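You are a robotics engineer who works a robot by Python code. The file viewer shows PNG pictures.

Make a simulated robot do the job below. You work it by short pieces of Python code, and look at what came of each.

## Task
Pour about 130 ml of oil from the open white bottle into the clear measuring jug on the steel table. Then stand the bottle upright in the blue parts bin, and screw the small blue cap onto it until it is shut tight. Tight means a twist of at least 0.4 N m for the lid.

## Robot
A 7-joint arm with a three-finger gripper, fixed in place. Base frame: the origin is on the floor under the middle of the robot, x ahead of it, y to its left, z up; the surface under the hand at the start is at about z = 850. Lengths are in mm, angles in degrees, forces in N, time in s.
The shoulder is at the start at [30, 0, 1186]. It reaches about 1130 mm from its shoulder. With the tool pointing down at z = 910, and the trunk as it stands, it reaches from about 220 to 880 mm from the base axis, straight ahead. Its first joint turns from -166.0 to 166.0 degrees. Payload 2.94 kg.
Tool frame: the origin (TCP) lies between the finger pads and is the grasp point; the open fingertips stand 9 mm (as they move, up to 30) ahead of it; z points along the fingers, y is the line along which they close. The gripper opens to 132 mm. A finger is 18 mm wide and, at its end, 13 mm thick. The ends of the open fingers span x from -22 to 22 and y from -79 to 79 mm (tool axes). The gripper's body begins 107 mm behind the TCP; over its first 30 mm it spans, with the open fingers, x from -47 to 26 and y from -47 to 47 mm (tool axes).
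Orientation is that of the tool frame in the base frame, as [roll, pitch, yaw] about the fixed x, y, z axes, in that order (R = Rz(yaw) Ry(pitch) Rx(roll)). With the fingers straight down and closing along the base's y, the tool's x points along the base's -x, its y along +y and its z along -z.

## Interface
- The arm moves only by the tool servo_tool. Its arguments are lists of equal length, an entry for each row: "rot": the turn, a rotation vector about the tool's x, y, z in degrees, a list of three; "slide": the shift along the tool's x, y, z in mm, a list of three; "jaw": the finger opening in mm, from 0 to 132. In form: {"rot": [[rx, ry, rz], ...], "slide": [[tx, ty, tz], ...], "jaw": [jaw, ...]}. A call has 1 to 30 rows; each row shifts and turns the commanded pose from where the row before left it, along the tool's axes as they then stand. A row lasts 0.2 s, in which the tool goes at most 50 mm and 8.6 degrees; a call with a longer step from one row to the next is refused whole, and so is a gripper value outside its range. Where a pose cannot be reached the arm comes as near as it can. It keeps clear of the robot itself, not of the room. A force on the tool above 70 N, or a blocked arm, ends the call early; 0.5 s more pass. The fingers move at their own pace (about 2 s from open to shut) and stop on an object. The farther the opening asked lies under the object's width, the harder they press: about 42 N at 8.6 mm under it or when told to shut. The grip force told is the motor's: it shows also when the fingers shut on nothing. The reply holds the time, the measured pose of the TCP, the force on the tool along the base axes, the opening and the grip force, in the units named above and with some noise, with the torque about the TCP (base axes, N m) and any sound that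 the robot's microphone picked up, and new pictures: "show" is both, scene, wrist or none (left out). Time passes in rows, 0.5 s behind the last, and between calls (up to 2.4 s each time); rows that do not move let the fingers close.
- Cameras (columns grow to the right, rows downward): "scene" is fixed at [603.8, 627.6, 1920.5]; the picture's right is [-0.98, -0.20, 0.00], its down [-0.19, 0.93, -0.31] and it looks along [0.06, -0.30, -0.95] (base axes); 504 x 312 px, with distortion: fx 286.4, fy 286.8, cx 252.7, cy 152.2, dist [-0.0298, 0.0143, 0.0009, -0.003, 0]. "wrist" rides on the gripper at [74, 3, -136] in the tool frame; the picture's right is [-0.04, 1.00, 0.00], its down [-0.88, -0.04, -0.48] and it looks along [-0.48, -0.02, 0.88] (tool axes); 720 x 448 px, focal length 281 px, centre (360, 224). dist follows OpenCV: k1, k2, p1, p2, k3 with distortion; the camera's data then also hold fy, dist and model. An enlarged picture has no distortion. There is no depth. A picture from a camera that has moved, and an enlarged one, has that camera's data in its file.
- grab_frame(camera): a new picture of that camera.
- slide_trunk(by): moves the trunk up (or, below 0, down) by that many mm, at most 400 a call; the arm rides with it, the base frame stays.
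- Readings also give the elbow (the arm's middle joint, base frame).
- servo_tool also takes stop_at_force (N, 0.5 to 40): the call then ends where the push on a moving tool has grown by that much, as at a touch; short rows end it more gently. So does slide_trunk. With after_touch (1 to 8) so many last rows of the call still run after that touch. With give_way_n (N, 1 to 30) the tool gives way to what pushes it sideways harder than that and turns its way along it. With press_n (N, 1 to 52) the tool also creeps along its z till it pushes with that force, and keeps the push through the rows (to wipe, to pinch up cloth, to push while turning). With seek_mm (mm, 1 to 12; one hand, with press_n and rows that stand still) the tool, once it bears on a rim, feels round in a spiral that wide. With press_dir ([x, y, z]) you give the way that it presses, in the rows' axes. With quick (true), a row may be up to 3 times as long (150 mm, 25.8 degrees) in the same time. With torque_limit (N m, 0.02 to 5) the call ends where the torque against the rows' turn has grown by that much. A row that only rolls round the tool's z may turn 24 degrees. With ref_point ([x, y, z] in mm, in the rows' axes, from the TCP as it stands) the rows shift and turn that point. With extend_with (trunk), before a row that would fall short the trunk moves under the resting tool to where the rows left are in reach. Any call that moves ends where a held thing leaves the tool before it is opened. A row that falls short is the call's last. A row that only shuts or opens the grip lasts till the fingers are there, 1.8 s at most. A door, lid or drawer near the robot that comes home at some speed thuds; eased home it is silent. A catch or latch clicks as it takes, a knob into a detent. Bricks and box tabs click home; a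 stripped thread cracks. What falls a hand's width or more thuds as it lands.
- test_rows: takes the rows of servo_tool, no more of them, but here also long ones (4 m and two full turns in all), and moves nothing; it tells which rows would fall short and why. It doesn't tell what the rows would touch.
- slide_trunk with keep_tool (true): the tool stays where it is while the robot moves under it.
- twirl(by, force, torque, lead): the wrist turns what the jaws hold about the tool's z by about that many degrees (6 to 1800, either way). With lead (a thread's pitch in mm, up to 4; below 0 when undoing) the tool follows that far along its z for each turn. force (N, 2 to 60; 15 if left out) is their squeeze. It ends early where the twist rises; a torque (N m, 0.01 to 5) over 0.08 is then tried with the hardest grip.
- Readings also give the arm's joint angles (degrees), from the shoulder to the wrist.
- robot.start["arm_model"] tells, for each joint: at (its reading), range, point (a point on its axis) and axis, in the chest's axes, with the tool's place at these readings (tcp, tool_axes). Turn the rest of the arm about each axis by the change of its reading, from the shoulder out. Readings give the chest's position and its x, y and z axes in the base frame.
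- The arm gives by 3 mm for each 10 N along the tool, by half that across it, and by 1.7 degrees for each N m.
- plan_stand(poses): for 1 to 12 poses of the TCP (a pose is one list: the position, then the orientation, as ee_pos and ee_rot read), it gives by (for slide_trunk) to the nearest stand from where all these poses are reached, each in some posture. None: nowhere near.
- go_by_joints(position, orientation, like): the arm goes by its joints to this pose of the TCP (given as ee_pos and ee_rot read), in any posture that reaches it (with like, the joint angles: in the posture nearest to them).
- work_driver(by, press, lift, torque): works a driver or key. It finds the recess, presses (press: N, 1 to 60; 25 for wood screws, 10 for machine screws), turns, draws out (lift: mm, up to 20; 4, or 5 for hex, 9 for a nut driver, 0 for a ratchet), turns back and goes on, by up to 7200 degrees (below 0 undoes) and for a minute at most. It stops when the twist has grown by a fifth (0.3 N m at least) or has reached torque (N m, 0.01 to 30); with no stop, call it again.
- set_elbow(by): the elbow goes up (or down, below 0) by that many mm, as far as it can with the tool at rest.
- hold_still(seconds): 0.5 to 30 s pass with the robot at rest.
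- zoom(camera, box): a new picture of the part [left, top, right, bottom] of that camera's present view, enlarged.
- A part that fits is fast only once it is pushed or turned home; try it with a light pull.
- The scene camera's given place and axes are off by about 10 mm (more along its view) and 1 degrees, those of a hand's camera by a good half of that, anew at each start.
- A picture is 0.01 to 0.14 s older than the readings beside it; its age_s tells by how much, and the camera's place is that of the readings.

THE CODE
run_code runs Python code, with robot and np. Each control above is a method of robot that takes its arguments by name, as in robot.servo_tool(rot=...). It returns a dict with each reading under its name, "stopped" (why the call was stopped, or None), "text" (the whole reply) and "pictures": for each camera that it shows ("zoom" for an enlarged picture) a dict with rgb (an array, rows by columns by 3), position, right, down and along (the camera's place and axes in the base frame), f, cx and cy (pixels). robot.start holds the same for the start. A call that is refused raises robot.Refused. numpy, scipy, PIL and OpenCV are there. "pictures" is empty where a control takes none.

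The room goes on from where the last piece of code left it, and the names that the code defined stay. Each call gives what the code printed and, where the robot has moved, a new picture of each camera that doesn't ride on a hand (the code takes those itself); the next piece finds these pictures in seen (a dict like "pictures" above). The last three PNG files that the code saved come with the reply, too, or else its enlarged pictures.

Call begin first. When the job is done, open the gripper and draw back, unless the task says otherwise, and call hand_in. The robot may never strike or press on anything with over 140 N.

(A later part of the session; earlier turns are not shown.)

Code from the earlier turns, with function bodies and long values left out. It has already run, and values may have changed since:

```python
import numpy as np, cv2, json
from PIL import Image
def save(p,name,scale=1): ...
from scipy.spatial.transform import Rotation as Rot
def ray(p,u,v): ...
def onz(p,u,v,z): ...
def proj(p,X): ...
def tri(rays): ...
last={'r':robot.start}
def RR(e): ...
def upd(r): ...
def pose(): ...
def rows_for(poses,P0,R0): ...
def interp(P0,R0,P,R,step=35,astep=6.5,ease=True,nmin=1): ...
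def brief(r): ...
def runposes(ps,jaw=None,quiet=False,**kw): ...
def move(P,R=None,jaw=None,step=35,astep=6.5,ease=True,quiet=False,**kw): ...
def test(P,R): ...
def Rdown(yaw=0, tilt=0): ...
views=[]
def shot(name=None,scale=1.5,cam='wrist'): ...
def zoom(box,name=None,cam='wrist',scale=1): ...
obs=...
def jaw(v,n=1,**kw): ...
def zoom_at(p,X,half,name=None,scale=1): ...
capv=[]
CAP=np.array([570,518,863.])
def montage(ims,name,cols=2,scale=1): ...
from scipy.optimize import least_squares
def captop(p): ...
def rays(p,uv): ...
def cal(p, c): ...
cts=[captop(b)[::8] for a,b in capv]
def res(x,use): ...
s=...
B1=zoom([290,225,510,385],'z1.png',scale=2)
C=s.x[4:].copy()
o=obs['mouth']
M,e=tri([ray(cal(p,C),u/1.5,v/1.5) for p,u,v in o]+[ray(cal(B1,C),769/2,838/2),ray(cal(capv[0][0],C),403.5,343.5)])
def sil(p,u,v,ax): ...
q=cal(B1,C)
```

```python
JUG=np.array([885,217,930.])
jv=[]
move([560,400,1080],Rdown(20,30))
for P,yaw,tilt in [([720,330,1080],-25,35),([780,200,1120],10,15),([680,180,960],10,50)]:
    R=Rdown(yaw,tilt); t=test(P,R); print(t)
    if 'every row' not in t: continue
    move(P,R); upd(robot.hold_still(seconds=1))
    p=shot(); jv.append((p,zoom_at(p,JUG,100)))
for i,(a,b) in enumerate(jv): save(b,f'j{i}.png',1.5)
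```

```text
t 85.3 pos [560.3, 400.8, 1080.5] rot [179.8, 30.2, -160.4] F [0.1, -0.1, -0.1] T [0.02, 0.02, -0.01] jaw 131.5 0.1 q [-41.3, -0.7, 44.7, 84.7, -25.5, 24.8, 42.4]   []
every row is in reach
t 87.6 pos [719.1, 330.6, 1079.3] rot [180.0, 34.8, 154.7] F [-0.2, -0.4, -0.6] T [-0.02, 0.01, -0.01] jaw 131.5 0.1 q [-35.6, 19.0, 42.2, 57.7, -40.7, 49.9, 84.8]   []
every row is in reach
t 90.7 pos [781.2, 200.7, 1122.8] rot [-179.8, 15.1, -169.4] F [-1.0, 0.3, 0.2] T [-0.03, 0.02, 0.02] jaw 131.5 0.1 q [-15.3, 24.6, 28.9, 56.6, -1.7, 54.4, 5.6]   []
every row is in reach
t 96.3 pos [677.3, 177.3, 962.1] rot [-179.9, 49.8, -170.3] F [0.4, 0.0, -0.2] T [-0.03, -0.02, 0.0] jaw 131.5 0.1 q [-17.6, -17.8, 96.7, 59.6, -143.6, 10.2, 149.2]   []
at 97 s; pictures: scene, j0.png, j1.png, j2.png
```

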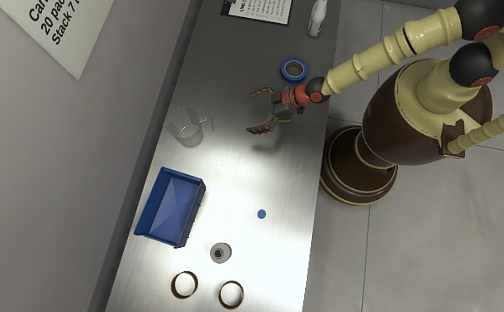

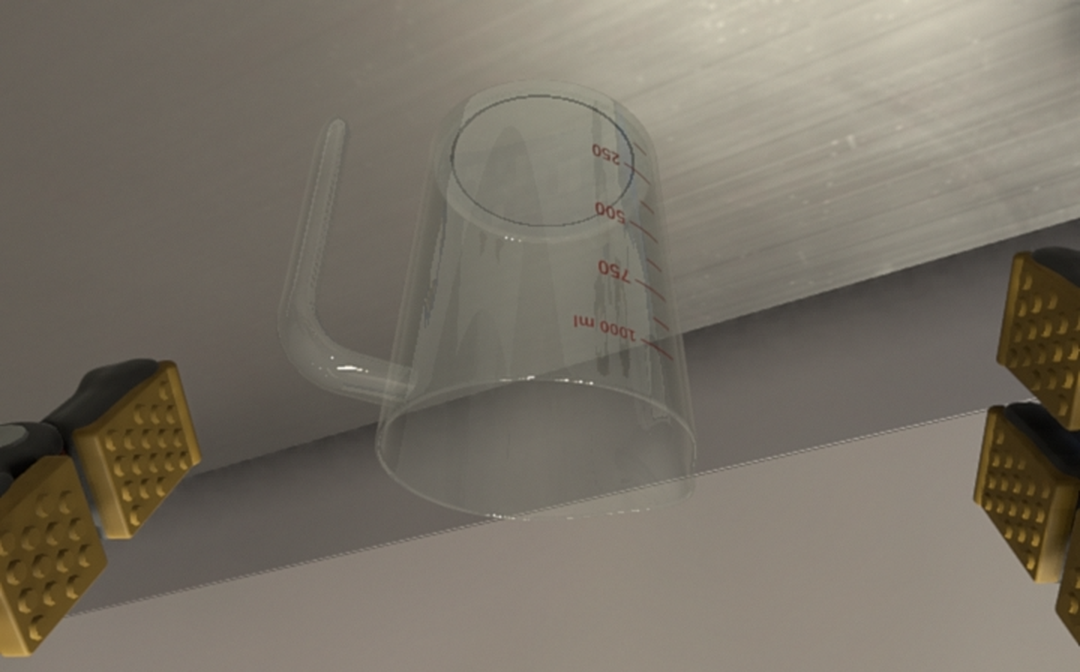

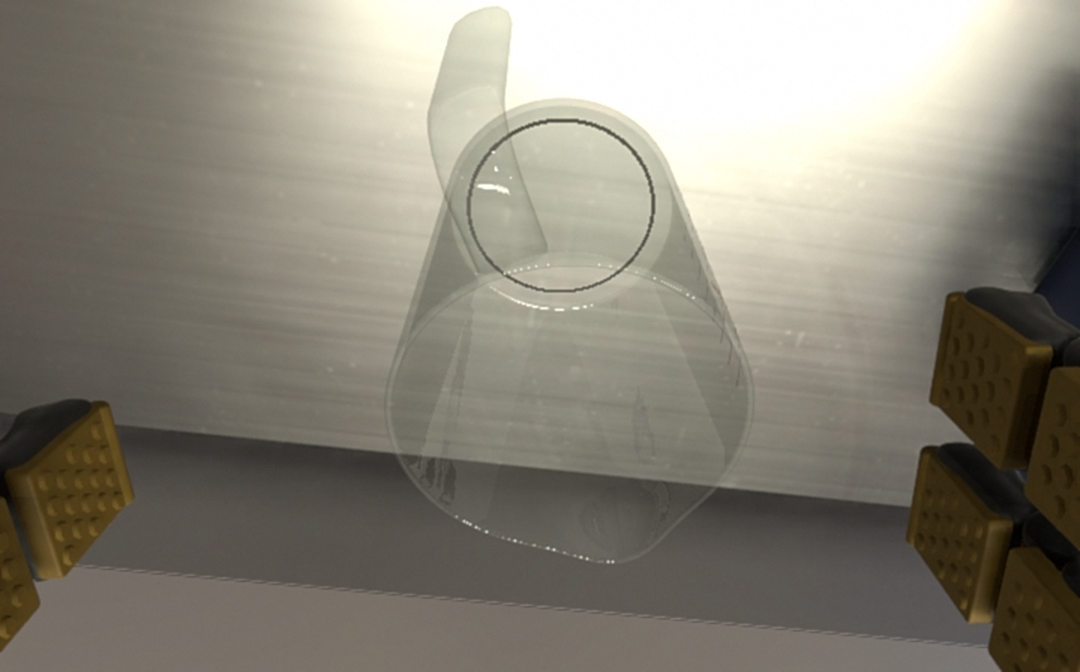

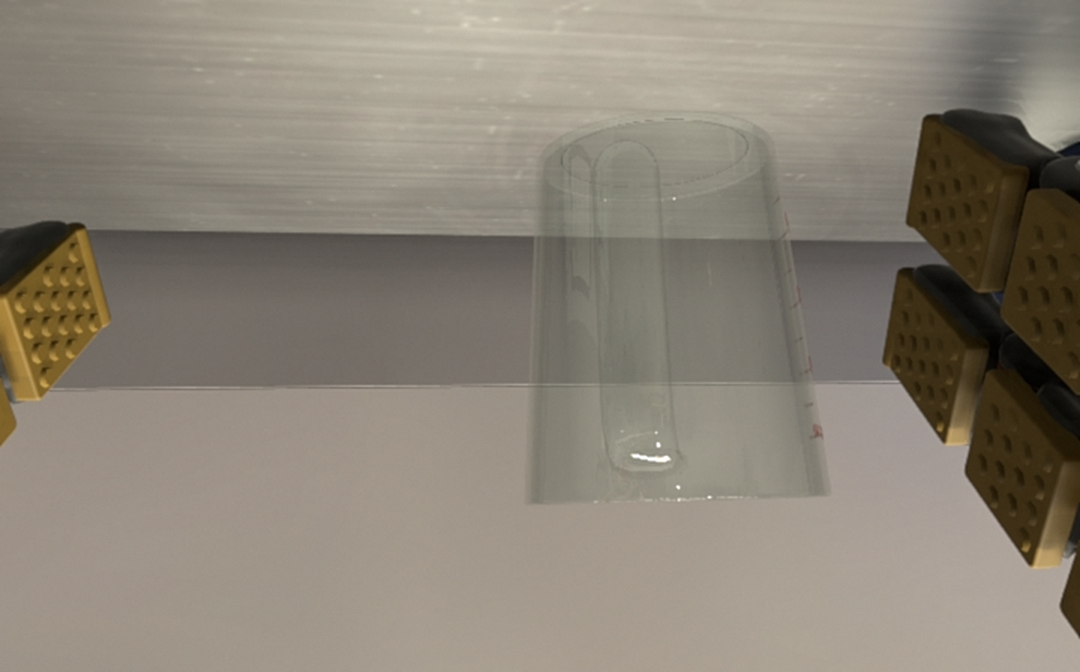

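```python
Z=zoom([150,90,240,160],'z1.png',cam='scene',scale=2)
def fitcirc(p,pts,z,s=1.5):
    X=np.array([onz(p,u/s,v/s,z) for u,v in pts])
    f=least_squares(lambda y:np.linalg.norm(X[:,:2]-y[:2],axis=1)-y[2],np.r_[X[:,:2].mean(0),40]); return np.round(f.x,1),round(float(np.abs(f.fun).max()),1)
q0,q1,q2=[cal(b,C) for a,b in jv]
for z in (851,855): 
    print('base',z,fitcirc(q0,[(451,160),(540,95),(634,162),(545,227)],z),fitcirc(q1,[(468,205),(562,120),(655,205),(560,292)],z),fitcirc(q2,[(562,160),(665,120),(748,145),(650,185)],z))
for z in (990,1000,1010,1020):
    print('rim',z,fitcirc(q0,[(378,445),(430,398),(535,379),(640,397),(695,450),(420,495)],z),fitcirc(q1,[(388,405),(440,305),(570,265),(700,305),(752,405),(420,490)],z))
print(q2['position'])
print(last['r']['text'])
```

```text
base 851 (array([876.1, 227. ,  40.7]), 0.1) (array([876.2, 228.7,  41. ]), 0.2) (array([901.8, 275.7,  38.7]), 0.8)
base 855 (array([872.5, 229.2,  40.2]), 0.1) (array([874.2, 228.3,  40.6]), 0.2) (array([891.7, 272.6,  37.7]), 0.8)
rim 990 (array([887.9, 220. ,  61.2]), 0.6) (array([882.3, 229.5,  61.2]), 0.7)
rim 1000 (array([870.4, 230.6,  57.5]), 0.6) (array([874.2, 227.9,  58.7]), 0.7)
rim 1010 (array([852.9, 241.2,  53.7]), 0.6) (array([866. , 226.3,  56.2]), 0.7)
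rim 1020 (array([835.5, 251.8,  49.9]), 0.5) (array([857.8, 224.7,  53.7]), 0.6)
[531.8 159.8 997.9]
clock: 97.3
ee_pos: [677.3, 177.2, 962.4]
ee_rot: [-179.9, 49.7, -170.3]
wrist_force: [0.8, 0.0, 0.1]
mean force: [0.02, -0.02, -0.24]
torque: [0.03, 0.0, -0.03]
grip_width: 131.5
gripper_force: 0.1
joint angles: [-17.6, -17.8, 96.7, 59.6, -143.5, 10.1, 149.1]
elbow: [180.7, 48.6, 1419.1]
trunk travel left (down, up): [-268.0, 272.0]
chest position: [5.0, 2.5, 1203.6]
chest axes: [[1.0, 0.0, -0.0036], [0.0, 1.0, -0.0019], [0.0036, 0.0019, 1.0]]
at 97 s; pictures: z1.png
```

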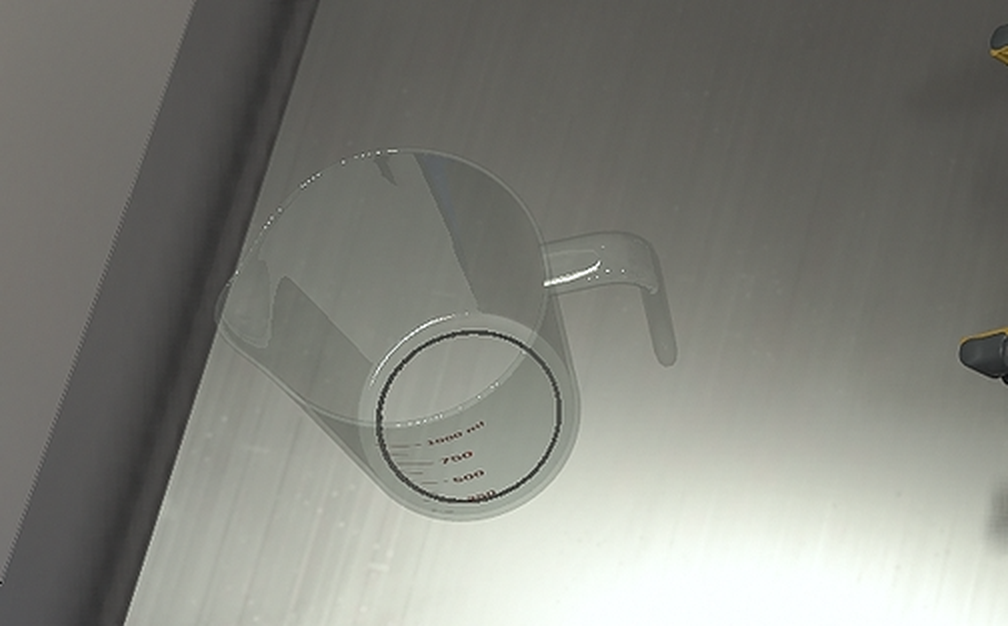

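```python
r=upd(robot.slide_trunk(by=250)); brief(r)
AM=robot.start['arm_model']
AT=np.array(AM['at']);PT=np.array(AM['point']);AX=np.array(AM['axis']);AX/=np.linalg.norm(AX,axis=1)[:,None]
RNG=np.array(AM['range']);TCP0=np.array(AM['tcp']);TA=Rot.from_matrix(np.array(AM['tool_axes']).T)
def chest():
    r=last['r']; return np.array(r['chest position']),Rot.from_matrix(np.array(r['chest axes']).T)
def fk(q,ch=None,full=False):
    cp,cR=ch or chest()
    R=cR.as_matrix();t=cp.copy();pts=[];axs=[]
    for i in range(7):
        p=R@PT[i]+t;a=R@AX[i];pts.append(p);axs.append(a)
        D=Rot.from_rotvec(a*np.radians(q[i]-AT[i])).as_matrix()
        R=D@R;t=D@(t-p)+p
    P=R@TCP0+t;Rt=Rot.from_matrix(R)*TA
    return (P,Rt,np.array(pts),np.array(axs)) if full else (P,Rt)
def ik(P,R,q0,ch=None,it=60):
    q=np.array(q0,float)
    for _ in range(it):
        p,Rt,pts,axs=fk(q,ch,True)
        e=np.r_[P-p,300*(R*Rt.inv()).as_rotvec()]
        if np.linalg.norm(e)<0.05: break
        J=np.vstack([np.cross(axs,p-pts).T,300*axs.T])
        free=np.ones(7,bool)
        for k in range(3):
            Jf=J*free; dq=np.degrees(Jf.T@np.linalg.solve(Jf@Jf.T+25*np.eye(6),e))
            bad=((q+dq<RNG[:,0])&(q<=RNG[:,0]+1e-6))|((q+dq>RNG[:,1])&(q>=RNG[:,1]-1e-6))
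            if not bad.any(): break
            free&=~bad
        m=np.abs(dq).max()
        if m>10: dq*=10/m
        q=np.clip(q+dq,RNG[:,0],RNG[:,1])
    return q,np.linalg.norm(e)
def qnow(): return np.array(last['r']['joint angles'])
def simpath(wps,q0=None,ch=None,start=None,show=True):
    q=qnow() if q0 is None else np.array(q0,float)
    P0,R0=start or fk(q,ch); Q=[q]
    for P,R in wps:
        P=np.array(P,float);em=0;seg=[]
        for p,r in interp(P0,R0,P,R,15,3,False):
            q,e=ik(p,r,q,ch);em=max(em,e);seg.append(q)
        seg=np.array(seg);st=np.abs(np.diff(np.vstack([Q[-1],seg]),axis=0)).max();Q+=list(seg)
        if show: print(P,'q',q,'err %.1f'%em,'min|q6| %.0f'%np.abs(seg[:,5]).min(),'maxstep %.0f'%st,'margin %.0f'%min((seg-RNG[:,0]).min(),(RNG[:,1]-seg).min()))
        P0,R0=P,R
    return np.array(Q)
P,R=fk(qnow()); print(P,R.as_euler('xyz',degrees=True), chest()[0])
BOT=np.array([682,675.2,850.])
for dz in (0,-100,-200):
  ch=(chest()[0]+[0,0,dz],chest()[1])
  for al in (15,25):
    q,e=ik(BOT+[0,0,70],Rdown(45,90-al),[-45,40,45,50,0,-30,0],ch);print(dz,al,q,e)
    q,e=ik(np.array([876-45,228,920.]),Rdown(15,90-al),[-15,40,45,50,0,-30,0],ch);print(dz,al,q,e)
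```

```text
t 101.1 pos [678.6, 178.8, 1210.6] rot [-179.9, 49.7, -170.3] F [-0.6, 0.3, 0.0] T [0.01, -0.04, 0.02] jaw 131.5 0.0 q [-17.7, -16.9, 93.5, 62.6, -145.7, 10.8, 151.4]   []
[ 674.8  175.6 1215.3] [ 179.8   50.1 -170.4] [   6.1    2.5 1446. ]
0 15 [-46.5  91.5  29.9  20.7   2.3 -37.1  -1.5] 0.0003369810993389646
0 15 [-16.3  73.2  49.1  35.8   1.6 -53.1  -0.6] 0.013772018539384572
0 25 [-46.4  85.2  31.2  24.9   2.9 -26.3  -2. ] 0.005406962850374346
0 25 [-16.3  67.4  49.   40.4   1.8 -41.8  -0.8] 0.04003857286276081
-100 15 [-46.5  70.9  40.6  32.7   2.2 -39.2  -1.3] 0.047975630980785486
-100 15 [-16.3  55.6  55.   47.3   1.6 -52.9  -0.6] 0.011067242369465177
-100 25 [-46.4  66.8  39.4  35.9   2.8 -27.1  -1.9] 0.007508070396017554
-100 25 [-16.3  51.1  53.4  51.    1.8 -40.5  -0.9] 0.022291844570441845
-200 15 [-46.5  55.4  45.2  42.2   2.3 -37.7  -1.4] 0.0025933367623828646
-200 15 [-16.3  40.4  57.6  57.    1.7 -49.9  -0.8] 4.4911180983580266e-05
-200 25 [-46.4  52.6  42.7  44.4   3.1 -24.7  -2.2] 0.00048075587055961216
-200 25 [-16.3  37.   55.   59.7   2.  -36.6  -1.1] 0.0026480942681974757
at 101 s; pictures: scene
```

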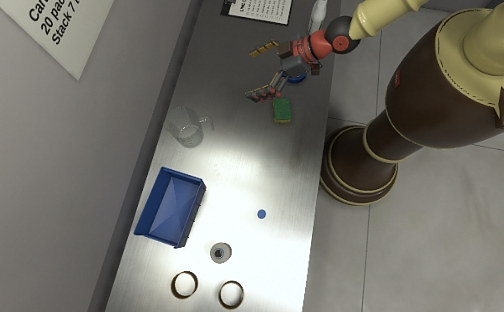

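```python
def gj(P,R,like):
    r=upd(robot.go_by_joints(position=[float(v) for v in P],orientation=R.as_euler('xyz',degrees=True).tolist(),like=[float(v) for v in like])); brief(r); return r
Pt=np.array([720,230,1220.]);Rt=Rdown(18,85)
q,e=ik(Pt,Rt,[-18,10,60,60,0,-35,0]);print(q,e)
gj(Pt,Rt,q)
print(last['r']['text'])
Q=simpath([([690,210,1080],Rdown(18,75)),([700,215,950],Rdown(18,72))])
```

```text
[-18.8  13.6  78.5  67.1   0.8 -64.2  -0.3] 2.281530746744627e-05
t 105.6 pos [720.1, 230.3, 1220.2] rot [-179.5, 84.9, -161.4] F [0.1, 0.1, -0.4] T [-0.01, 0.01, 0.0] jaw 131.5 0.1 q [-18.4, 11.1, 90.5, 55.3, 0.3, -62.0, -0.1]   []
clock: 105.6
ee_pos: [720.1, 230.3, 1220.2]
ee_rot: [-179.5, 84.9, -161.4]
wrist_force: [0.1, 0.1, -0.4]
torque: [-0.01, 0.01, 0.0]
grip_width: 131.5
gripper_force: 0.1
joint angles: [-18.4, 11.1, 90.5, 55.3, 0.3, -62.0, -0.1]
elbow: [272.6, 80.1, 1613.3]
trunk travel left (down, up): [-512.0, 28.0]
chest position: [6.2, 4.3, 1476.1]
chest axes: [[1.0, 0.0, -0.0045], [0.0, 1.0, -0.0023], [0.0045, 0.0023, 1.0]]
[ 690.  210. 1080.] q [-17.3  27.5  89.7  47.6  -0.8 -59.7   0.2] err 0.0 min|q6| 60 maxstep 2 margin 4
[700. 215. 950.] q [-17.5  53.4  80.9  32.2  -0.5 -58.5   0.1] err 0.0 min|q6| 59 maxstep 3 margin 6
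at 106 s; pictures: scene
```

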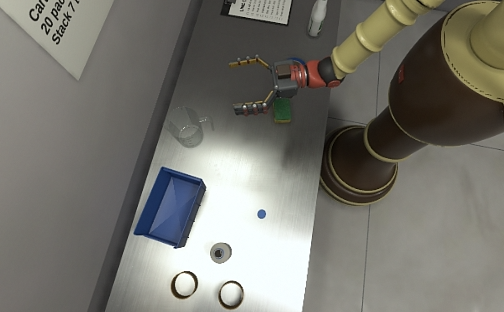

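```python
def smove(P,R,q6min=18,**kw):
    Q=simpath([(np.array(P,float),R)],show=False)
    if np.abs(Q[:,5]).min()<q6min or np.abs(np.diff(Q,axis=0)).max()>12: raise Exception('near singular %s'%Q[-1])
    t=test(P,R)
    if 'every row' not in t: raise Exception(t)
    return move(P,R,**kw)
JUG2=np.array([890,272,925.])
smove([690,230,1080],Rdown(15,72))
smove([700,225,990],Rdown(15,68)); upd(robot.hold_still(seconds=1))
a=shot('w1.png'); Ja=zoom_at(a,JUG2,100,'j0.png',1.5)
smove([720,330,990],Rdown(-12,68)); upd(robot.hold_still(seconds=1))
a=shot(); Jb=zoom_at(a,JUG2,100,'j1.png',1.5)
```

```text
t 107.4 pos [690.8, 228.6, 1078.7] rot [-179.8, 72.4, -164.8] F [0.4, 0.6, 0.2] T [0.01, 0.03, 0.02] jaw 131.5 0.1 q [-21.4, 25.9, 88.1, 50.0, 7.3, -56.9, -2.1]   []
t 108.7 pos [699.9, 226.3, 992.2] rot [179.8, 67.6, -165.2] F [0.8, 0.4, 0.6] T [-0.03, -0.04, 0.01] jaw 131.5 0.1 q [-20.6, 42.0, 80.1, 44.3, 6.4, -54.4, -1.5]   []
t 111.6 pos [720.3, 331.6, 989.2] rot [-179.4, 68.1, 168.4] F [0.3, 0.6, 0.5] T [-0.01, 0.01, 0.01] jaw 131.5 0.0 q [-40.6, 58.7, 59.5, 36.5, 64.5, -54.9, -24.3]   []
at 113 s; pictures: scene, w1.png, j0.png, j1.png
```

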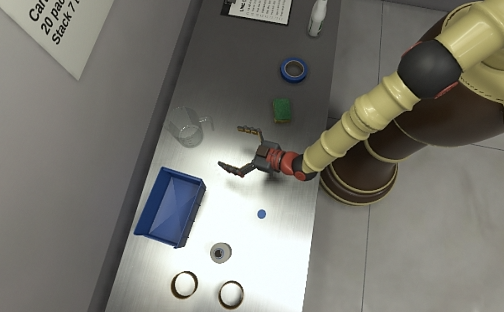

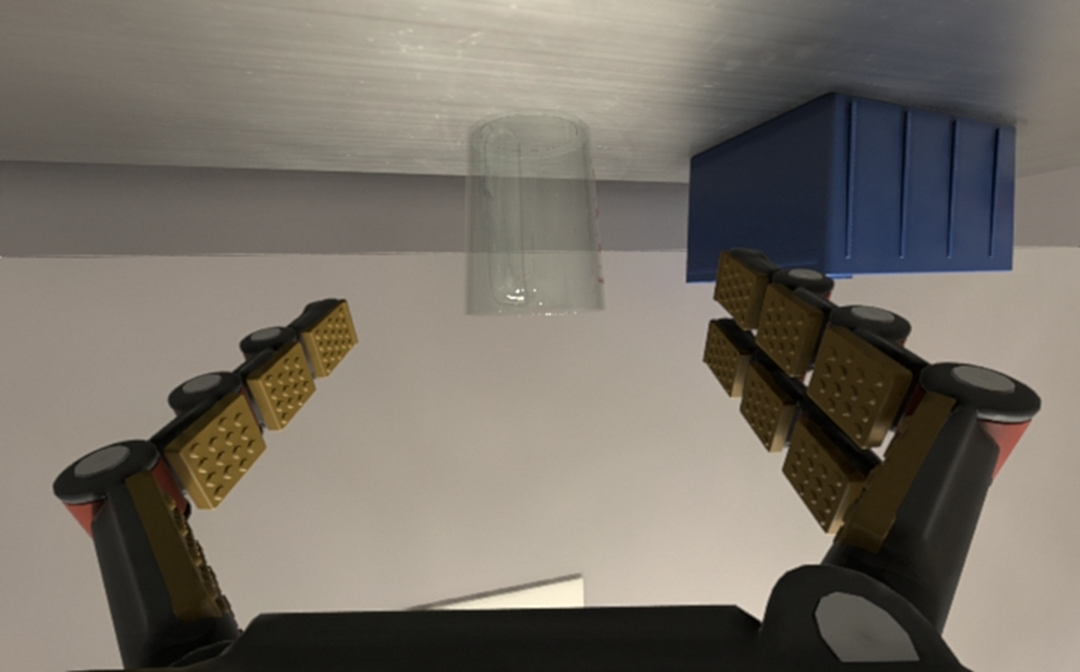

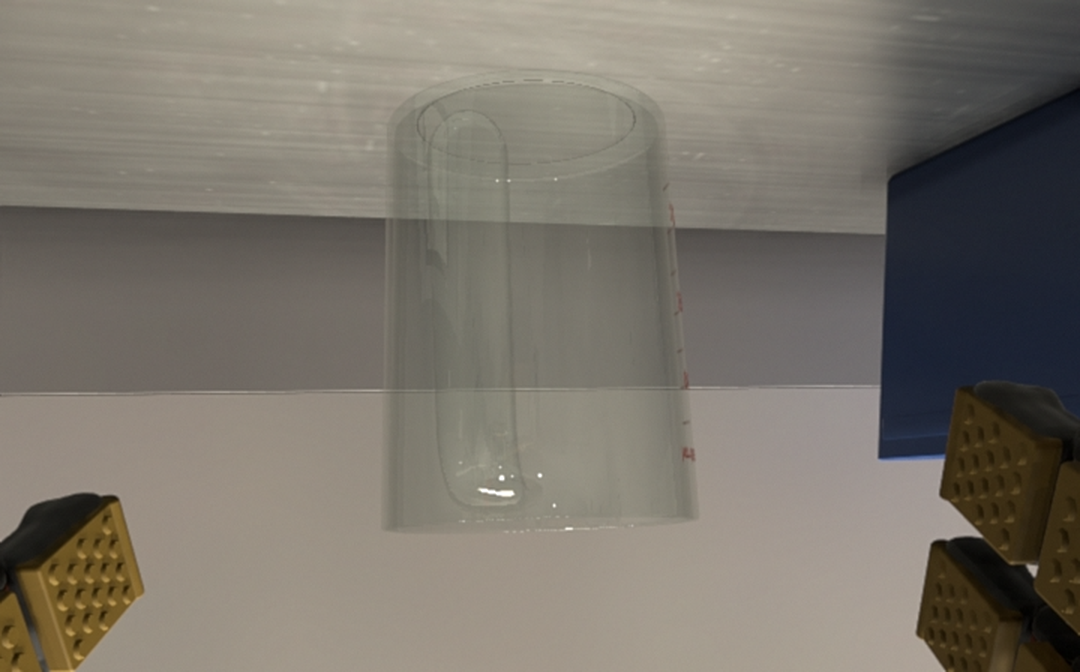

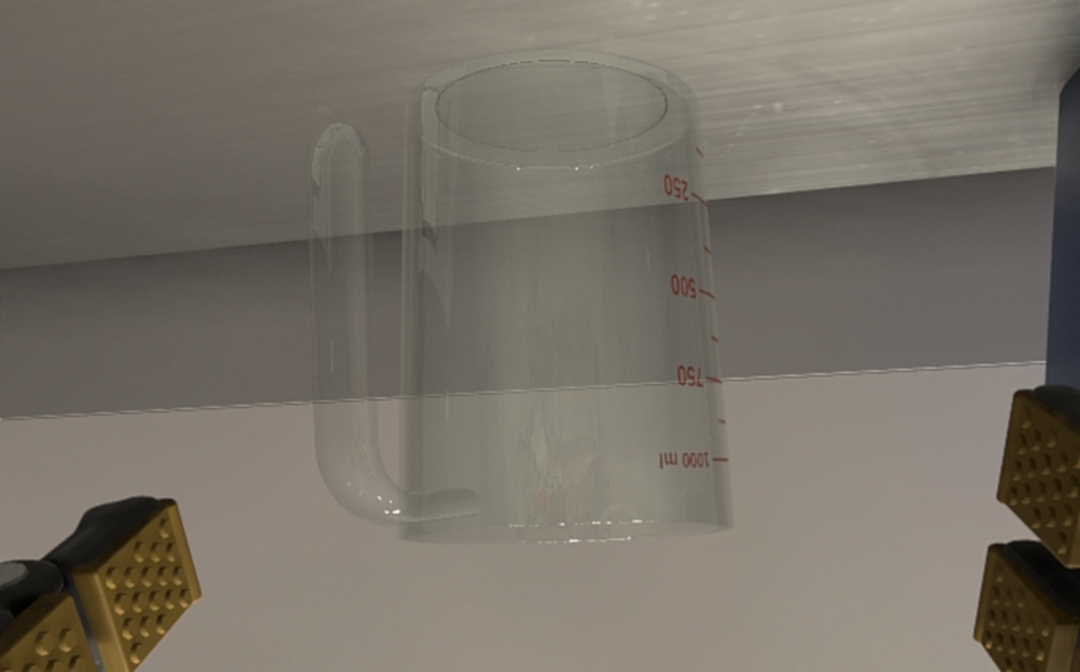

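```python
qa,qb=cal(Ja,C),cal(Jb,C)
def T(l): return tri([ray(p,u/1.5,v/1.5) for p,u,v in l])
print('handle tip',T([(qa,466,110),(qb,338,123),(q2,627,141)]))
print('handle mid',T([(qa,472,300),(qb,342,310)]))
print('handle mid2',T([(qa,476,430),(qb,346,430)]))
print('base',T([(qa,526,119),(qb,552,104),(q2,655,152)]))
print('rim',T([(qa,540,524),(qb,566,532),(q2,678,499)]))
print('old handle tip',T([(q0,338,119),(q1,490,10)]), 'old base',T([(q0,543,160),(q1,561,205)]))
H,_=T([(qa,472,300),(qb,342,310)])
print('width',np.linalg.norm(H-qa['position'])*(512-432)/1.5/qa['f'])
```

```text
handle tip (array([821.6, 240.7, 878.6]), [0.9, 0.8, 1.0])
handle mid (array([821.2, 239.1, 929.4]), [0.3, 0.3])
handle mid2 (array([820.5, 238.5, 964. ]), [1.9, 1.9])
base (array([907.6, 277.5, 847.2]), [0.7, 0.4, 0.7])
rim (array([906.4, 277.2, 996.4]), [1.3, 0.4, 1.2])
old handle tip (array([789.3, 189.2, 882.3]), [0.7, 0.7]) old base (array([873.9, 228.2, 849.5]), [0.0, 0.0])
width 23.456678707710996
at 113 s; pictures: none, as the robot has not moved
```

```python
hd=lambda yaw:np.array([np.cos(np.radians(yaw)),np.sin(np.radians(yaw)),0])
Hh=np.array([821,239.2,940.]);Rj=Rdown(24,70)
smove(Hh-hd(24)*90+[0,0,20],Rj,jaw=60)
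smove(Hh-hd(24)*45+[0,0,5],Rj,step=20)
a=shot('w1.png')
```

```text
t 114.5 pos [736.2, 200.0, 959.6] rot [179.7, 69.9, -156.3] F [-0.8, 0.2, -0.8] T [-0.04, 0.01, 0.02] jaw 60.4 0.1 q [-11.5, 53.1, 74.3, 37.2, -14.3, -55.3, 4.1]   []
t 115.8 pos [781.1, 221.6, 942.2] rot [179.8, 70.0, -156.4] F [0.2, 0.1, 0.4] T [0.0, 0.0, -0.02] jaw 60.4 0.1 q [-12.7, 61.2, 67.1, 31.5, -13.7, -50.7, 5.0]   []
at 116 s; pictures: scene, w1.png
```

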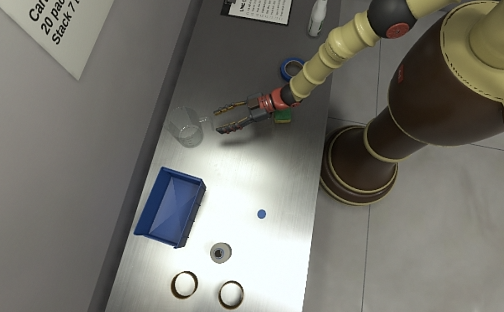

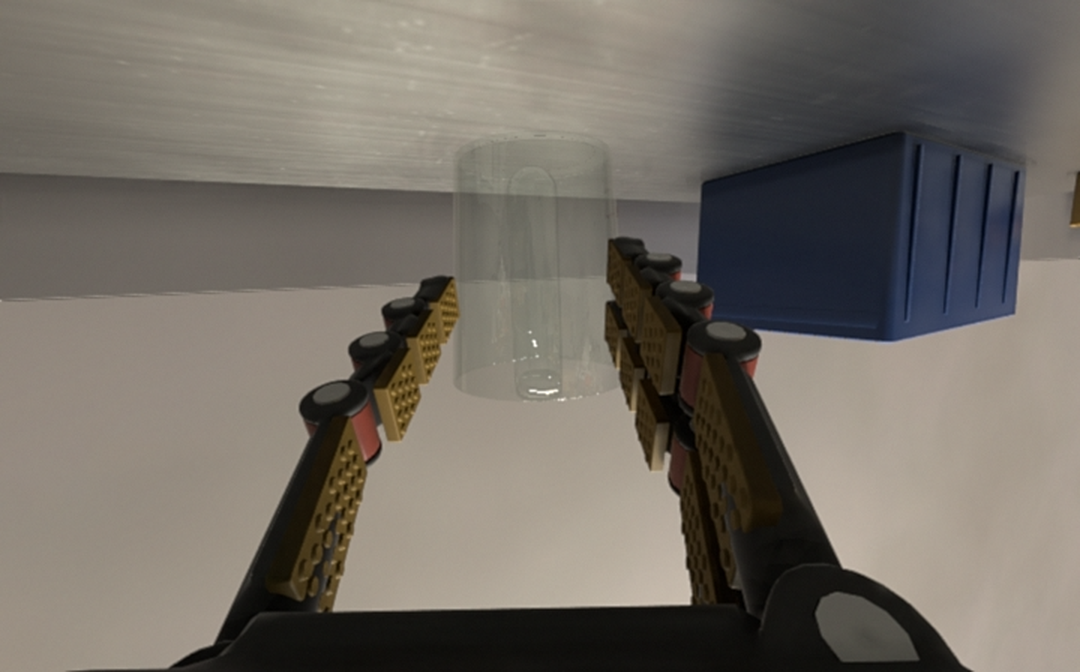

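```python
# nominal camera mount in tool frame
ms=np.array([v['pose'][1].inv().apply(np.array(v['position'])-v['pose'][0]) for v in views]); MP=np.median(ms,axis=0)
def camR(p): 
    return Rot.from_matrix(np.array([p['right'],p['down'],p['along']],float).T)
MR=Rot.concatenate([v['pose'][1].inv()*camR(v) for v in views]).mean()
print(MP,ms.std(0),np.round(MR.as_matrix().T,3).tolist())
def tpose(p):
    R=camR(p)*MR.inv(); return np.array(p['position'])-R.apply(MP),R
def intool(p,u,v,axis,val):
    P,R=tpose(p); o,d=ray(cal(p,C),u,v); o=R.inv().apply(o-P); d=R.inv().apply(d); return o+d*(val-o[axis])/d[axis]
print(intool(a,455/1.5,277/1.5,1,-30.2),intool(a,458/1.5,318/1.5,1,-30.2),intool(a,609/1.5,240/1.5,1,30.2),intool(a,605/1.5,302/1.5,1,30.2))
r=move(Hh-hd(24)*5,Rj,step=10,stop_at_force=3)
jaw(12,2)
a=shot('w1.png')
```

```text
[  73.3    3.  -136.1] [0.8 0.8 0.8] [[-0.043, 0.999, -0.0], [-0.879, -0.038, -0.476], [-0.475, -0.02, 0.88]]
[  8.8 -30.2  26.5] [ -7.2 -30.2  21.4] [24.3 30.2 16.7] [-2.3 30.2 21.1]
t 118.0 pos [815.6, 235.7, 941.4] rot [-179.9, 70.2, -156.0] F [-0.4, -0.5, 0.9] T [-0.03, 0.0, 0.01] jaw 60.4 0.0 q [-13.5, 66.4, 61.4, 27.9, -13.4, -46.9, 5.8]   []
t 119.8 pos [815.9, 235.9, 941.3] rot [-179.7, 70.1, -156.0] F [0.7, 0.2, -0.6] T [0.0, 0.0, -0.02] jaw 21.2 35.1 q [-13.5, 66.2, 61.4, 28.0, -13.3, -46.6, 5.7]   []
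at 120 s; pictures: scene, w1.png
```

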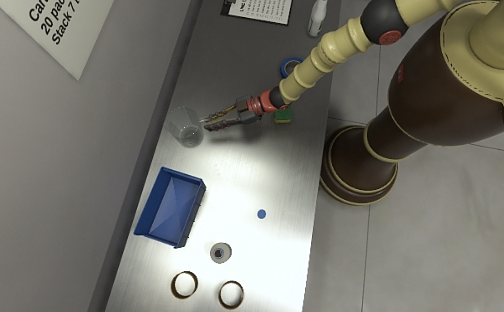

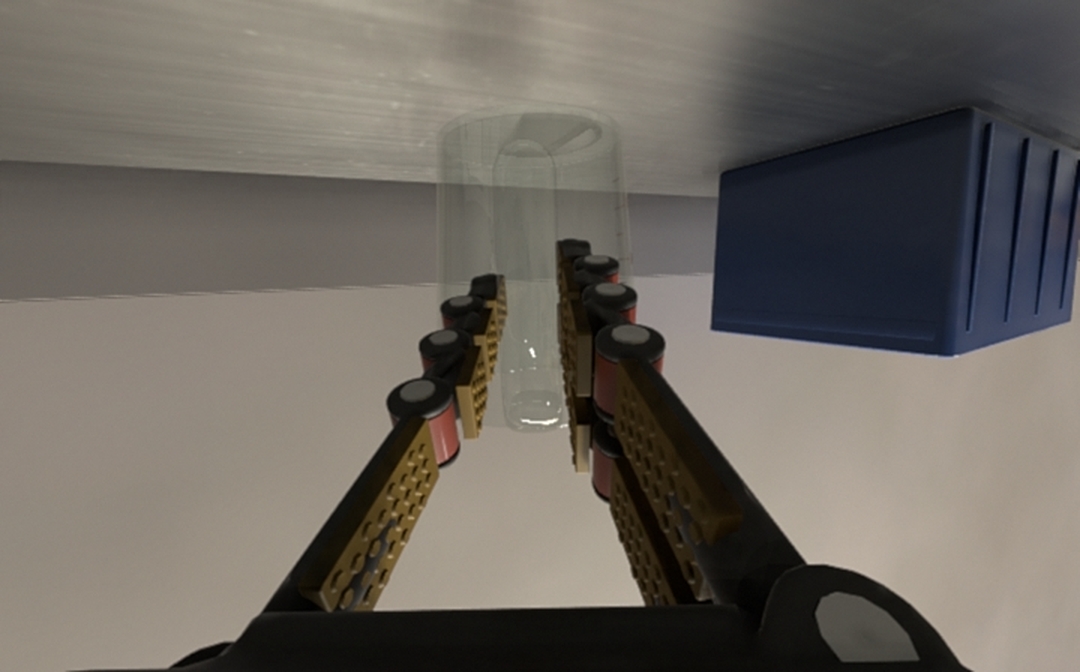

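```python
def hold(s=2,pr=True):
    r=upd(robot.hold_still(seconds=s))
    if pr: print('hold',r['mean force'],r['torque'],r['ee_pos'],r['ee_rot'],r['grip_width'],r['gripper_force'])
    return np.array(r['mean force'])
hold(2)
P0,_=pose()
move(P0+[0,0,10],Rj,step=5); hold(3)
move(P0+[-31.5,-49.5,10],Rj,step=12)
move(P0+[-31.5,-49.5,-1],Rj,step=3,stop_at_force=3); hold(2)
a=shot('w1.png')
```

```text
hold [0.17, 0.14, -0.07] [0.02, 0.06, -0.02] [815.9, 235.9, 941.4] [-179.7, 70.1, -156.0] 21.2 35.8
t 122.9 pos [817.0, 237.0, 954.8] rot [179.4, 70.1, -156.2] F [0.9, -0.6, -1.9] T [-0.05, 0.16, 0.0] jaw 21.2 36.5 q [-13.3, 64.0, 62.2, 29.3, -14.5, -46.6, 6.5]   []
hold [0.07, -0.07, -1.58] [-0.05, 0.16, 0.0] [816.0, 236.4, 953.6] [179.2, 70.1, -156.3] 21.2 35.7
t 127.7 pos [784.2, 187.4, 950.4] rot [179.7, 70.2, -156.4] F [-0.6, -0.1, -1.5] T [-0.04, 0.15, -0.04] jaw 21.2 35.5 q [-9.1, 59.7, 67.3, 33.4, -17.9, -51.8, 6.3]   []
t 129.1 pos [783.8, 184.9, 942.5] rot [179.9, 70.1, -156.2] F [-0.7, -0.1, 0.5] T [-0.02, 0.02, -0.02] jaw 21.2 35.6 q [-9.0, 61.5, 66.4, 32.5, -18.1, -51.7, 6.3]   []
hold [-0.37, 0.21, 1.64] [0.0, -0.01, 0.02] [783.7, 184.9, 942.3] [179.9, 70.2, -156.2] 21.2 36.1
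at 131 s; pictures: scene, w1.png
```

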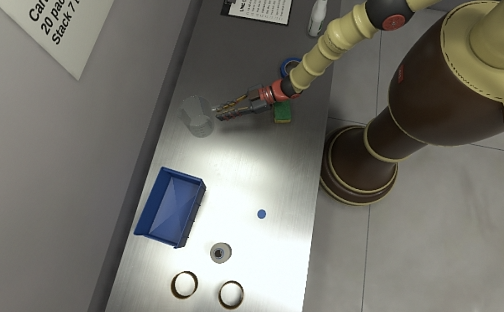

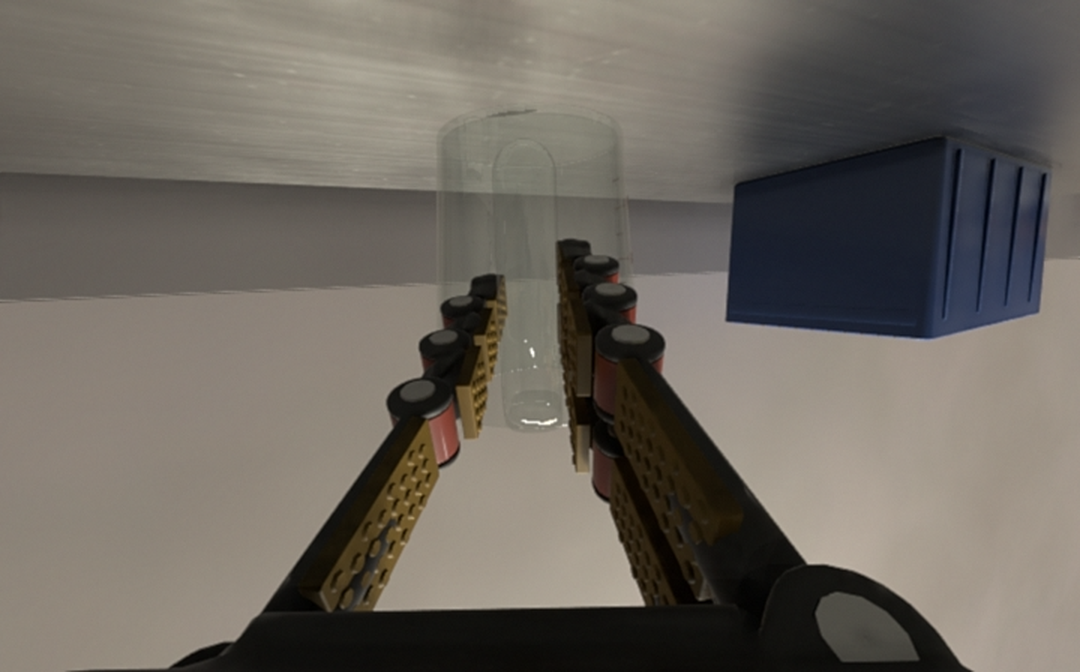

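```python
jaw(60,1)
P0,_=pose()
smove(P0-hd(24)*70+[0,0,15],Rj,step=20)
smove([660,230,1010],Rdown(22,70))
hold(1); a=shot(); Jc=zoom_at(a,[875,228,925],100,'j0.png',1.5)
Rb=Rdown(34,70); G=BOT+[0,0,73]
Q=simpath([(G-hd(34)*130+[0,0,90],Rb),(G-hd(34)*90+[0,0,25],Rb),(G,Rb),(G+[0,0,200],Rb)])
smove(G-hd(34)*130+[0,0,90],Rb,jaw=105)
smove(G-hd(34)*90+[0,0,25],Rb)
hold(1); Bv=shot('w1.png'); Bz=zoom_at(Bv,BOT+[0,0,85],130,'z1.png',1.5)
```

```text
t 132.1 pos [783.1, 186.0, 941.3] rot [-179.5, 70.0, -155.7] F [0.1, 0.5, -0.5] T [-0.01, -0.02, 0.02] jaw 60.6 0.1 q [-9.0, 61.6, 66.3, 32.5, -18.0, -51.5, 6.2]   []
t 133.8 pos [719.8, 158.4, 955.9] rot [-179.5, 69.8, -155.8] F [0.4, -0.5, 0.8] T [0.02, 0.01, 0.01] jaw 60.6 0.0 q [-6.9, 52.1, 75.1, 40.5, -18.8, -58.5, 4.0]   []
t 135.4 pos [659.2, 227.1, 1011.3] rot [179.0, 70.1, -158.4] F [0.3, -0.3, -0.6] T [0.02, 0.01, 0.02] jaw 60.6 0.0 q [-18.2, 37.2, 82.6, 51.5, -4.7, -61.7, 1.1]   []
hold [0.15, -0.15, 0.13] [0.02, 0.04, 0.05] [659.4, 227.1, 1011.3] [179.0, 70.1, -158.3] 60.6 0.1
[ 574.2  602.5 1013. ] q [-54.2  54.7  64.2  36.4  26.2 -47.2 -11.3] err 0.0 min|q6| 47 maxstep 2 margin 13
[607.4 624.9 948. ] q [-52.9  72.4  53.2  25.6  26.3 -43.3 -13.1] err 0.0 min|q6| 43 maxstep 3 margin 24
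[682.  675.2 923. ] q [-50.4  96.4  27.6  13.9  31.1 -31.  -21.7] err 0.0 min|q6| 31 maxstep 5 margin 12
[ 682.   675.2 1123. ] q [-50.5  56.3  50.6  31.8  30.5 -31.6 -20.9] err 0.0 min|q6| 31 maxstep 4 margin 13
t 139.3 pos [578.0, 604.2, 1009.6] rot [179.9, 69.8, -146.3] F [-0.8, -0.1, -0.1] T [0.03, 0.0, 0.0] jaw 104.6 0.1 q [-54.0, 52.7, 64.4, 38.4, 26.2, -47.7, -11.1]   []
t 140.8 pos [607.0, 624.3, 949.3] rot [-179.5, 70.4, -145.3] F [0.3, 0.3, 0.2] T [0.0, 0.0, -0.01] jaw 104.6 0.0 q [-52.9, 68.8, 54.8, 28.6, 25.5, -45.0, -12.3]   []
hold [0.04, -0.19, -0.05] [-0.03, 0.0, -0.01] [606.3, 625.7, 948.6] [-179.5, 70.3, -145.2] 104.6 0.0
at 142 s; pictures: scene, j0.png, w1.png, z1.png
```

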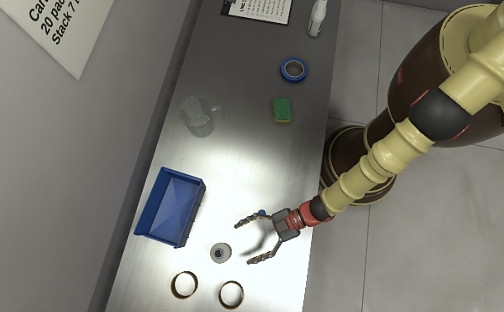

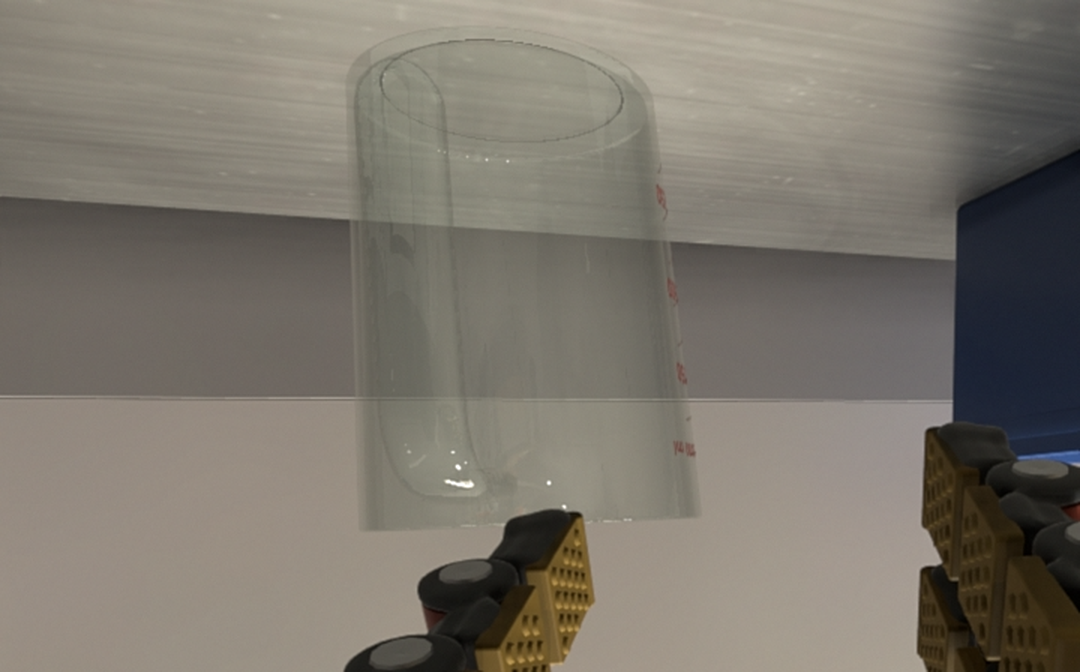

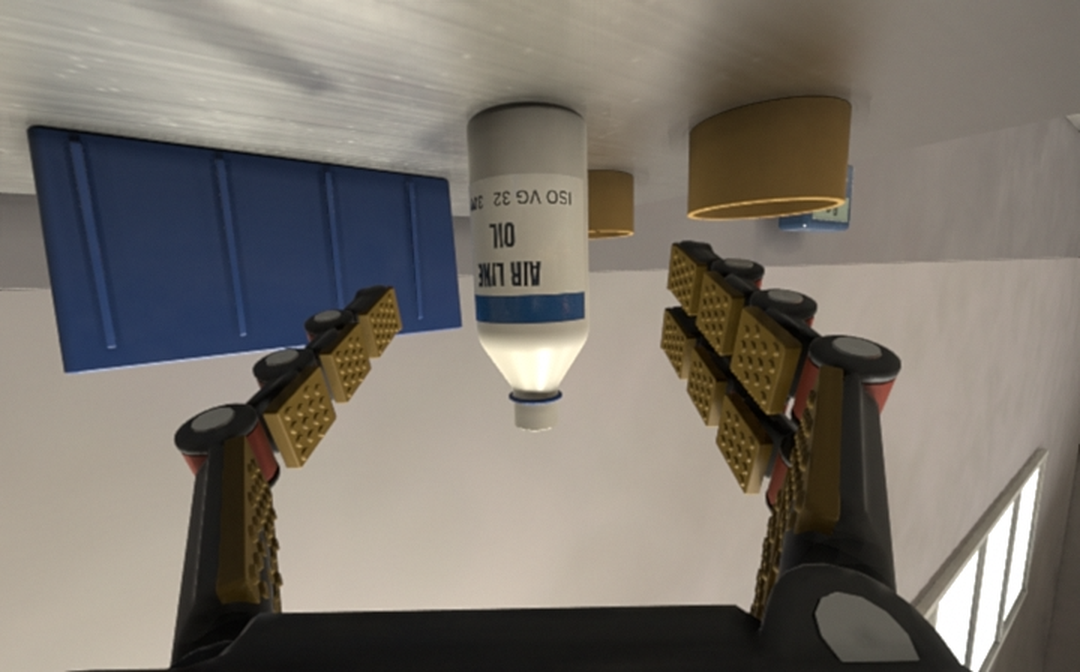

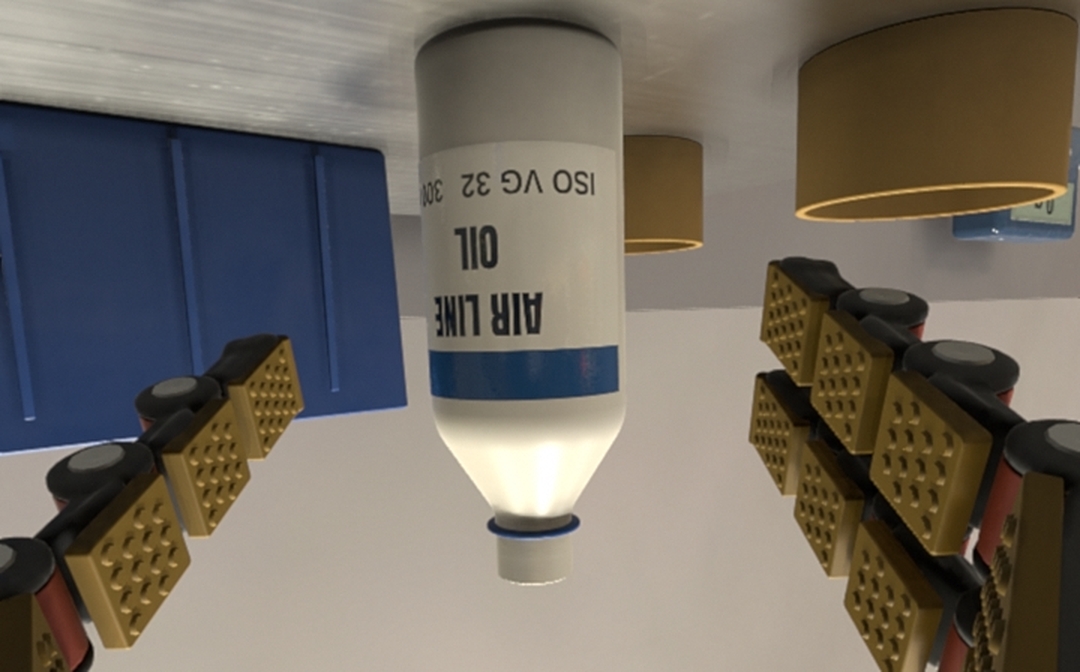

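```python
qc=cal(Jc,C); print('jug base',fitcirc(qc,[(380,80),(490,40),(623,100),(510,141)],849), 'rim',sil(qc,360/1.5,529/1.5,np.array([875,228.])),sil(qc,702/1.5,516/1.5,np.array([875,228.])))
qz=cal(Bz,C)
for l,r_ in [((415,70),(622,60)),((430,380),(626,380)),((498,570),(574,568))]:
    print(sil(qz,l[0]/1.5,l[1]/1.5,BOT),sil(qz,r_[0]/1.5,r_[1]/1.5,BOT))
r=upd(robot.slide_trunk(by=-80,keep_tool=True)); brief(r); print(chest()[0])
F0=hold(30)
JC=np.array([875,228,997.])
def pourpose(yaw,th,lip,sgn=1,h=97,rl=12):
    # bottle tilted by th about the heading axis; sgn=+1: mouth goes to the right (-y)
    D=Rot.from_rotvec(hd(yaw)*np.radians(th)*sgn)
    side=np.cross(hd(yaw),[0,0,1])*sgn
    off=np.array([0,0,h])+side*rl
    return np.array(lip)-D.apply(off),D*Rdown(yaw,70)
for sgn in (1,-1):
  for yaw in (15,):
    print(sgn,yaw)
    w=[(G,Rb),(G+[0,0,200],Rb)]+[pourpose(yaw,th,JC+[0,0,z],sgn) for th,z in [(0,200),(30,150),(60,80),(80,35),(100,20)]]
    Q=simpath(w)
```

```text
jug base (array([875.3, 226.2,  40. ]), 0.3) rim [-62.5 994.8] [ 58.1 995.7]
[-32.5 856.7] [ 31.8 855.6]
[-33.3 952. ] [ 31.3 954.4]
[ -13.8 1018.8] [  12.5 1019.2]
t 143.7 pos [605.5, 625.3, 948.9] rot [-179.5, 70.3, -145.2] F [0.1, -0.2, -0.3] T [0.0, 0.0, 0.01] jaw 104.6 0.0 q [-52.9, 68.7, 54.9, 28.7, 25.5, -45.0, -12.3]   []
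[   7.1    9.4 1467.3]
hold [0.02, -0.04, 0.01] [-0.01, -0.02, 0.0] [605.5, 625.4, 949.0] [-179.5, 70.3, -145.2] 104.6 0.1
1 15
[682.  675.2 923. ] q [-50.2  92.4  30.9  15.8  29.6 -32.  -19.9] err 0.0 min|q6| 32 maxstep 5 margin 14
[ 682.   675.2 1123. ] q [-50.2  54.2  50.8  34.   29.6 -31.9 -20. ] err 0.0 min|q6| 32 maxstep 4 margin 15
[ 871.9  239.6 1100. ] q [-15.8  45.6  62.8  38.3   1.1 -36.8  -0.5] err 0.0 min|q6| 32 maxstep 1 margin 31
[ 859.8  284.9 1069. ] q [-15.9  52.8  60.1  35.4 -13.7 -41.7  39.2] err 0.0 min|q6| 37 maxstep 4 margin 32
[ 851.7  314.9 1038.9] q [-15.7  64.1  54.8  30.9 -21.3 -51.6  72.4] err 0.0 min|q6| 43 maxstep 4 margin 29
[ 849.7  322.3 1027. ] q [-15.4  72.2  50.7  27.2 -22.8 -58.7  91.9] err 0.0 min|q6| 53 maxstep 3 margin 25
[ 850.8  318.3 1045.7] q [-15.   74.9  49.1  26.1 -21.7 -65.4 110.2] err 0.0 min|q6| 60 maxstep 3 margin 24
-1 15
[682.  675.2 923. ] q [-50.2  92.4  30.9  15.8  29.6 -32.  -19.9] err 0.0 min|q6| 32 maxstep 5 margin 14
[ 682.   675.2 1123. ] q [-50.2  54.2  50.8  34.   29.6 -31.9 -20. ] err 0.0 min|q6| 32 maxstep 4 margin 15
[ 878.1  216.4 1100. ] q [-13.6  45.7  62.8  38.3  -2.4 -36.8   1.6] err 0.0 min|q6| 32 maxstep 1 margin 31
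[ 890.2  171.1 1069. ] q [-13.5  52.7  60.4  35.1  12.7 -41.5 -38.3] err 0.0 min|q6| 37 maxstep 4 margin 32
[ 898.3  141.1 1038.9] q [-13.7  64.1  55.1  30.5  20.6 -51.3 -71.7] err 0.0 min|q6| 42 maxstep 3 margin 29
[ 900.3  133.7 1027. ] q [-14.1  72.2  50.9  26.8  22.2 -58.3 -91.3] err 0.0 min|q6| 52 maxstep 3 margin 25
[ 899.2  137.7 1045.7] q [ -14.4   74.8   49.4   25.7   21.2  -65.1 -109.7] err 0.0 min|q6| 59 maxstep 3 margin 24
at 174 s; pictures: scene
```

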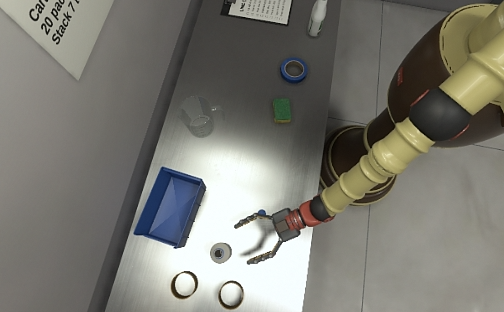

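```python
print(r['text'][:300])
smove(G-hd(34)*40+[0,0,5],Rb,step=20)
r=move(G+hd(34)*2,Rb,step=10,stop_at_force=3)
a=shot('w1.png')
jaw(66,1); jaw(56,3); hold(1)
a=shot('w2.png')
```

```text
clock: 143.7
ee_pos: [605.5, 625.3, 948.9]
ee_rot: [-179.5, 70.3, -145.2]
wrist_force: [0.1, -0.2, -0.3]
torque: [0.0, 0.0, 0.01]
grip_width: 104.6
gripper_force: 0.0
joint angles: [-52.9, 68.7, 54.9, 28.7, 25.5, -45.0, -12.3]
elbow: [253.1, 296.7, 1390.6]
out of reach, approached as far as the arm 
t 175.3 pos [651.3, 653.0, 929.1] rot [-179.8, 70.0, -145.9] F [0.2, 0.2, -0.7] T [0.01, -0.04, -0.03] jaw 104.6 0.1 q [-51.2, 80.9, 43.2, 21.7, 26.8, -38.3, -15.6]   []
t 178.2 pos [682.1, 676.0, 922.7] rot [-179.8, 70.0, -145.9] F [-0.4, -0.4, -0.9] T [-0.02, 0.02, 0.02] jaw 104.6 0.1 q [-50.4, 90.9, 31.8, 17.1, 29.5, -32.8, -19.6]   []
t 179.3 pos [682.5, 676.5, 921.3] rot [-179.8, 69.8, -145.9] F [-1.0, 0.6, 0.7] T [0.0, 0.04, -0.03] jaw 65.7 0.4 q [-50.4, 91.0, 31.6, 17.1, 29.6, -32.7, -19.8]   []
t 180.9 pos [682.0, 676.1, 921.2] rot [179.9, 70.0, -146.3] F [-0.6, 0.2, 1.2] T [0.02, 0.12, -0.02] jaw 61.7 23.9 q [-50.4, 91.1, 31.8, 16.9, 29.3, -33.0, -19.4]   []
hold [-0.73, 0.73, 0.62] [0.08, 0.1, -0.01] [682.1, 676.1, 921.1] [179.8, 69.9, -146.4] 61.7 24.2
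at 182 s; pictures: scene, w1.png, w2.png
```

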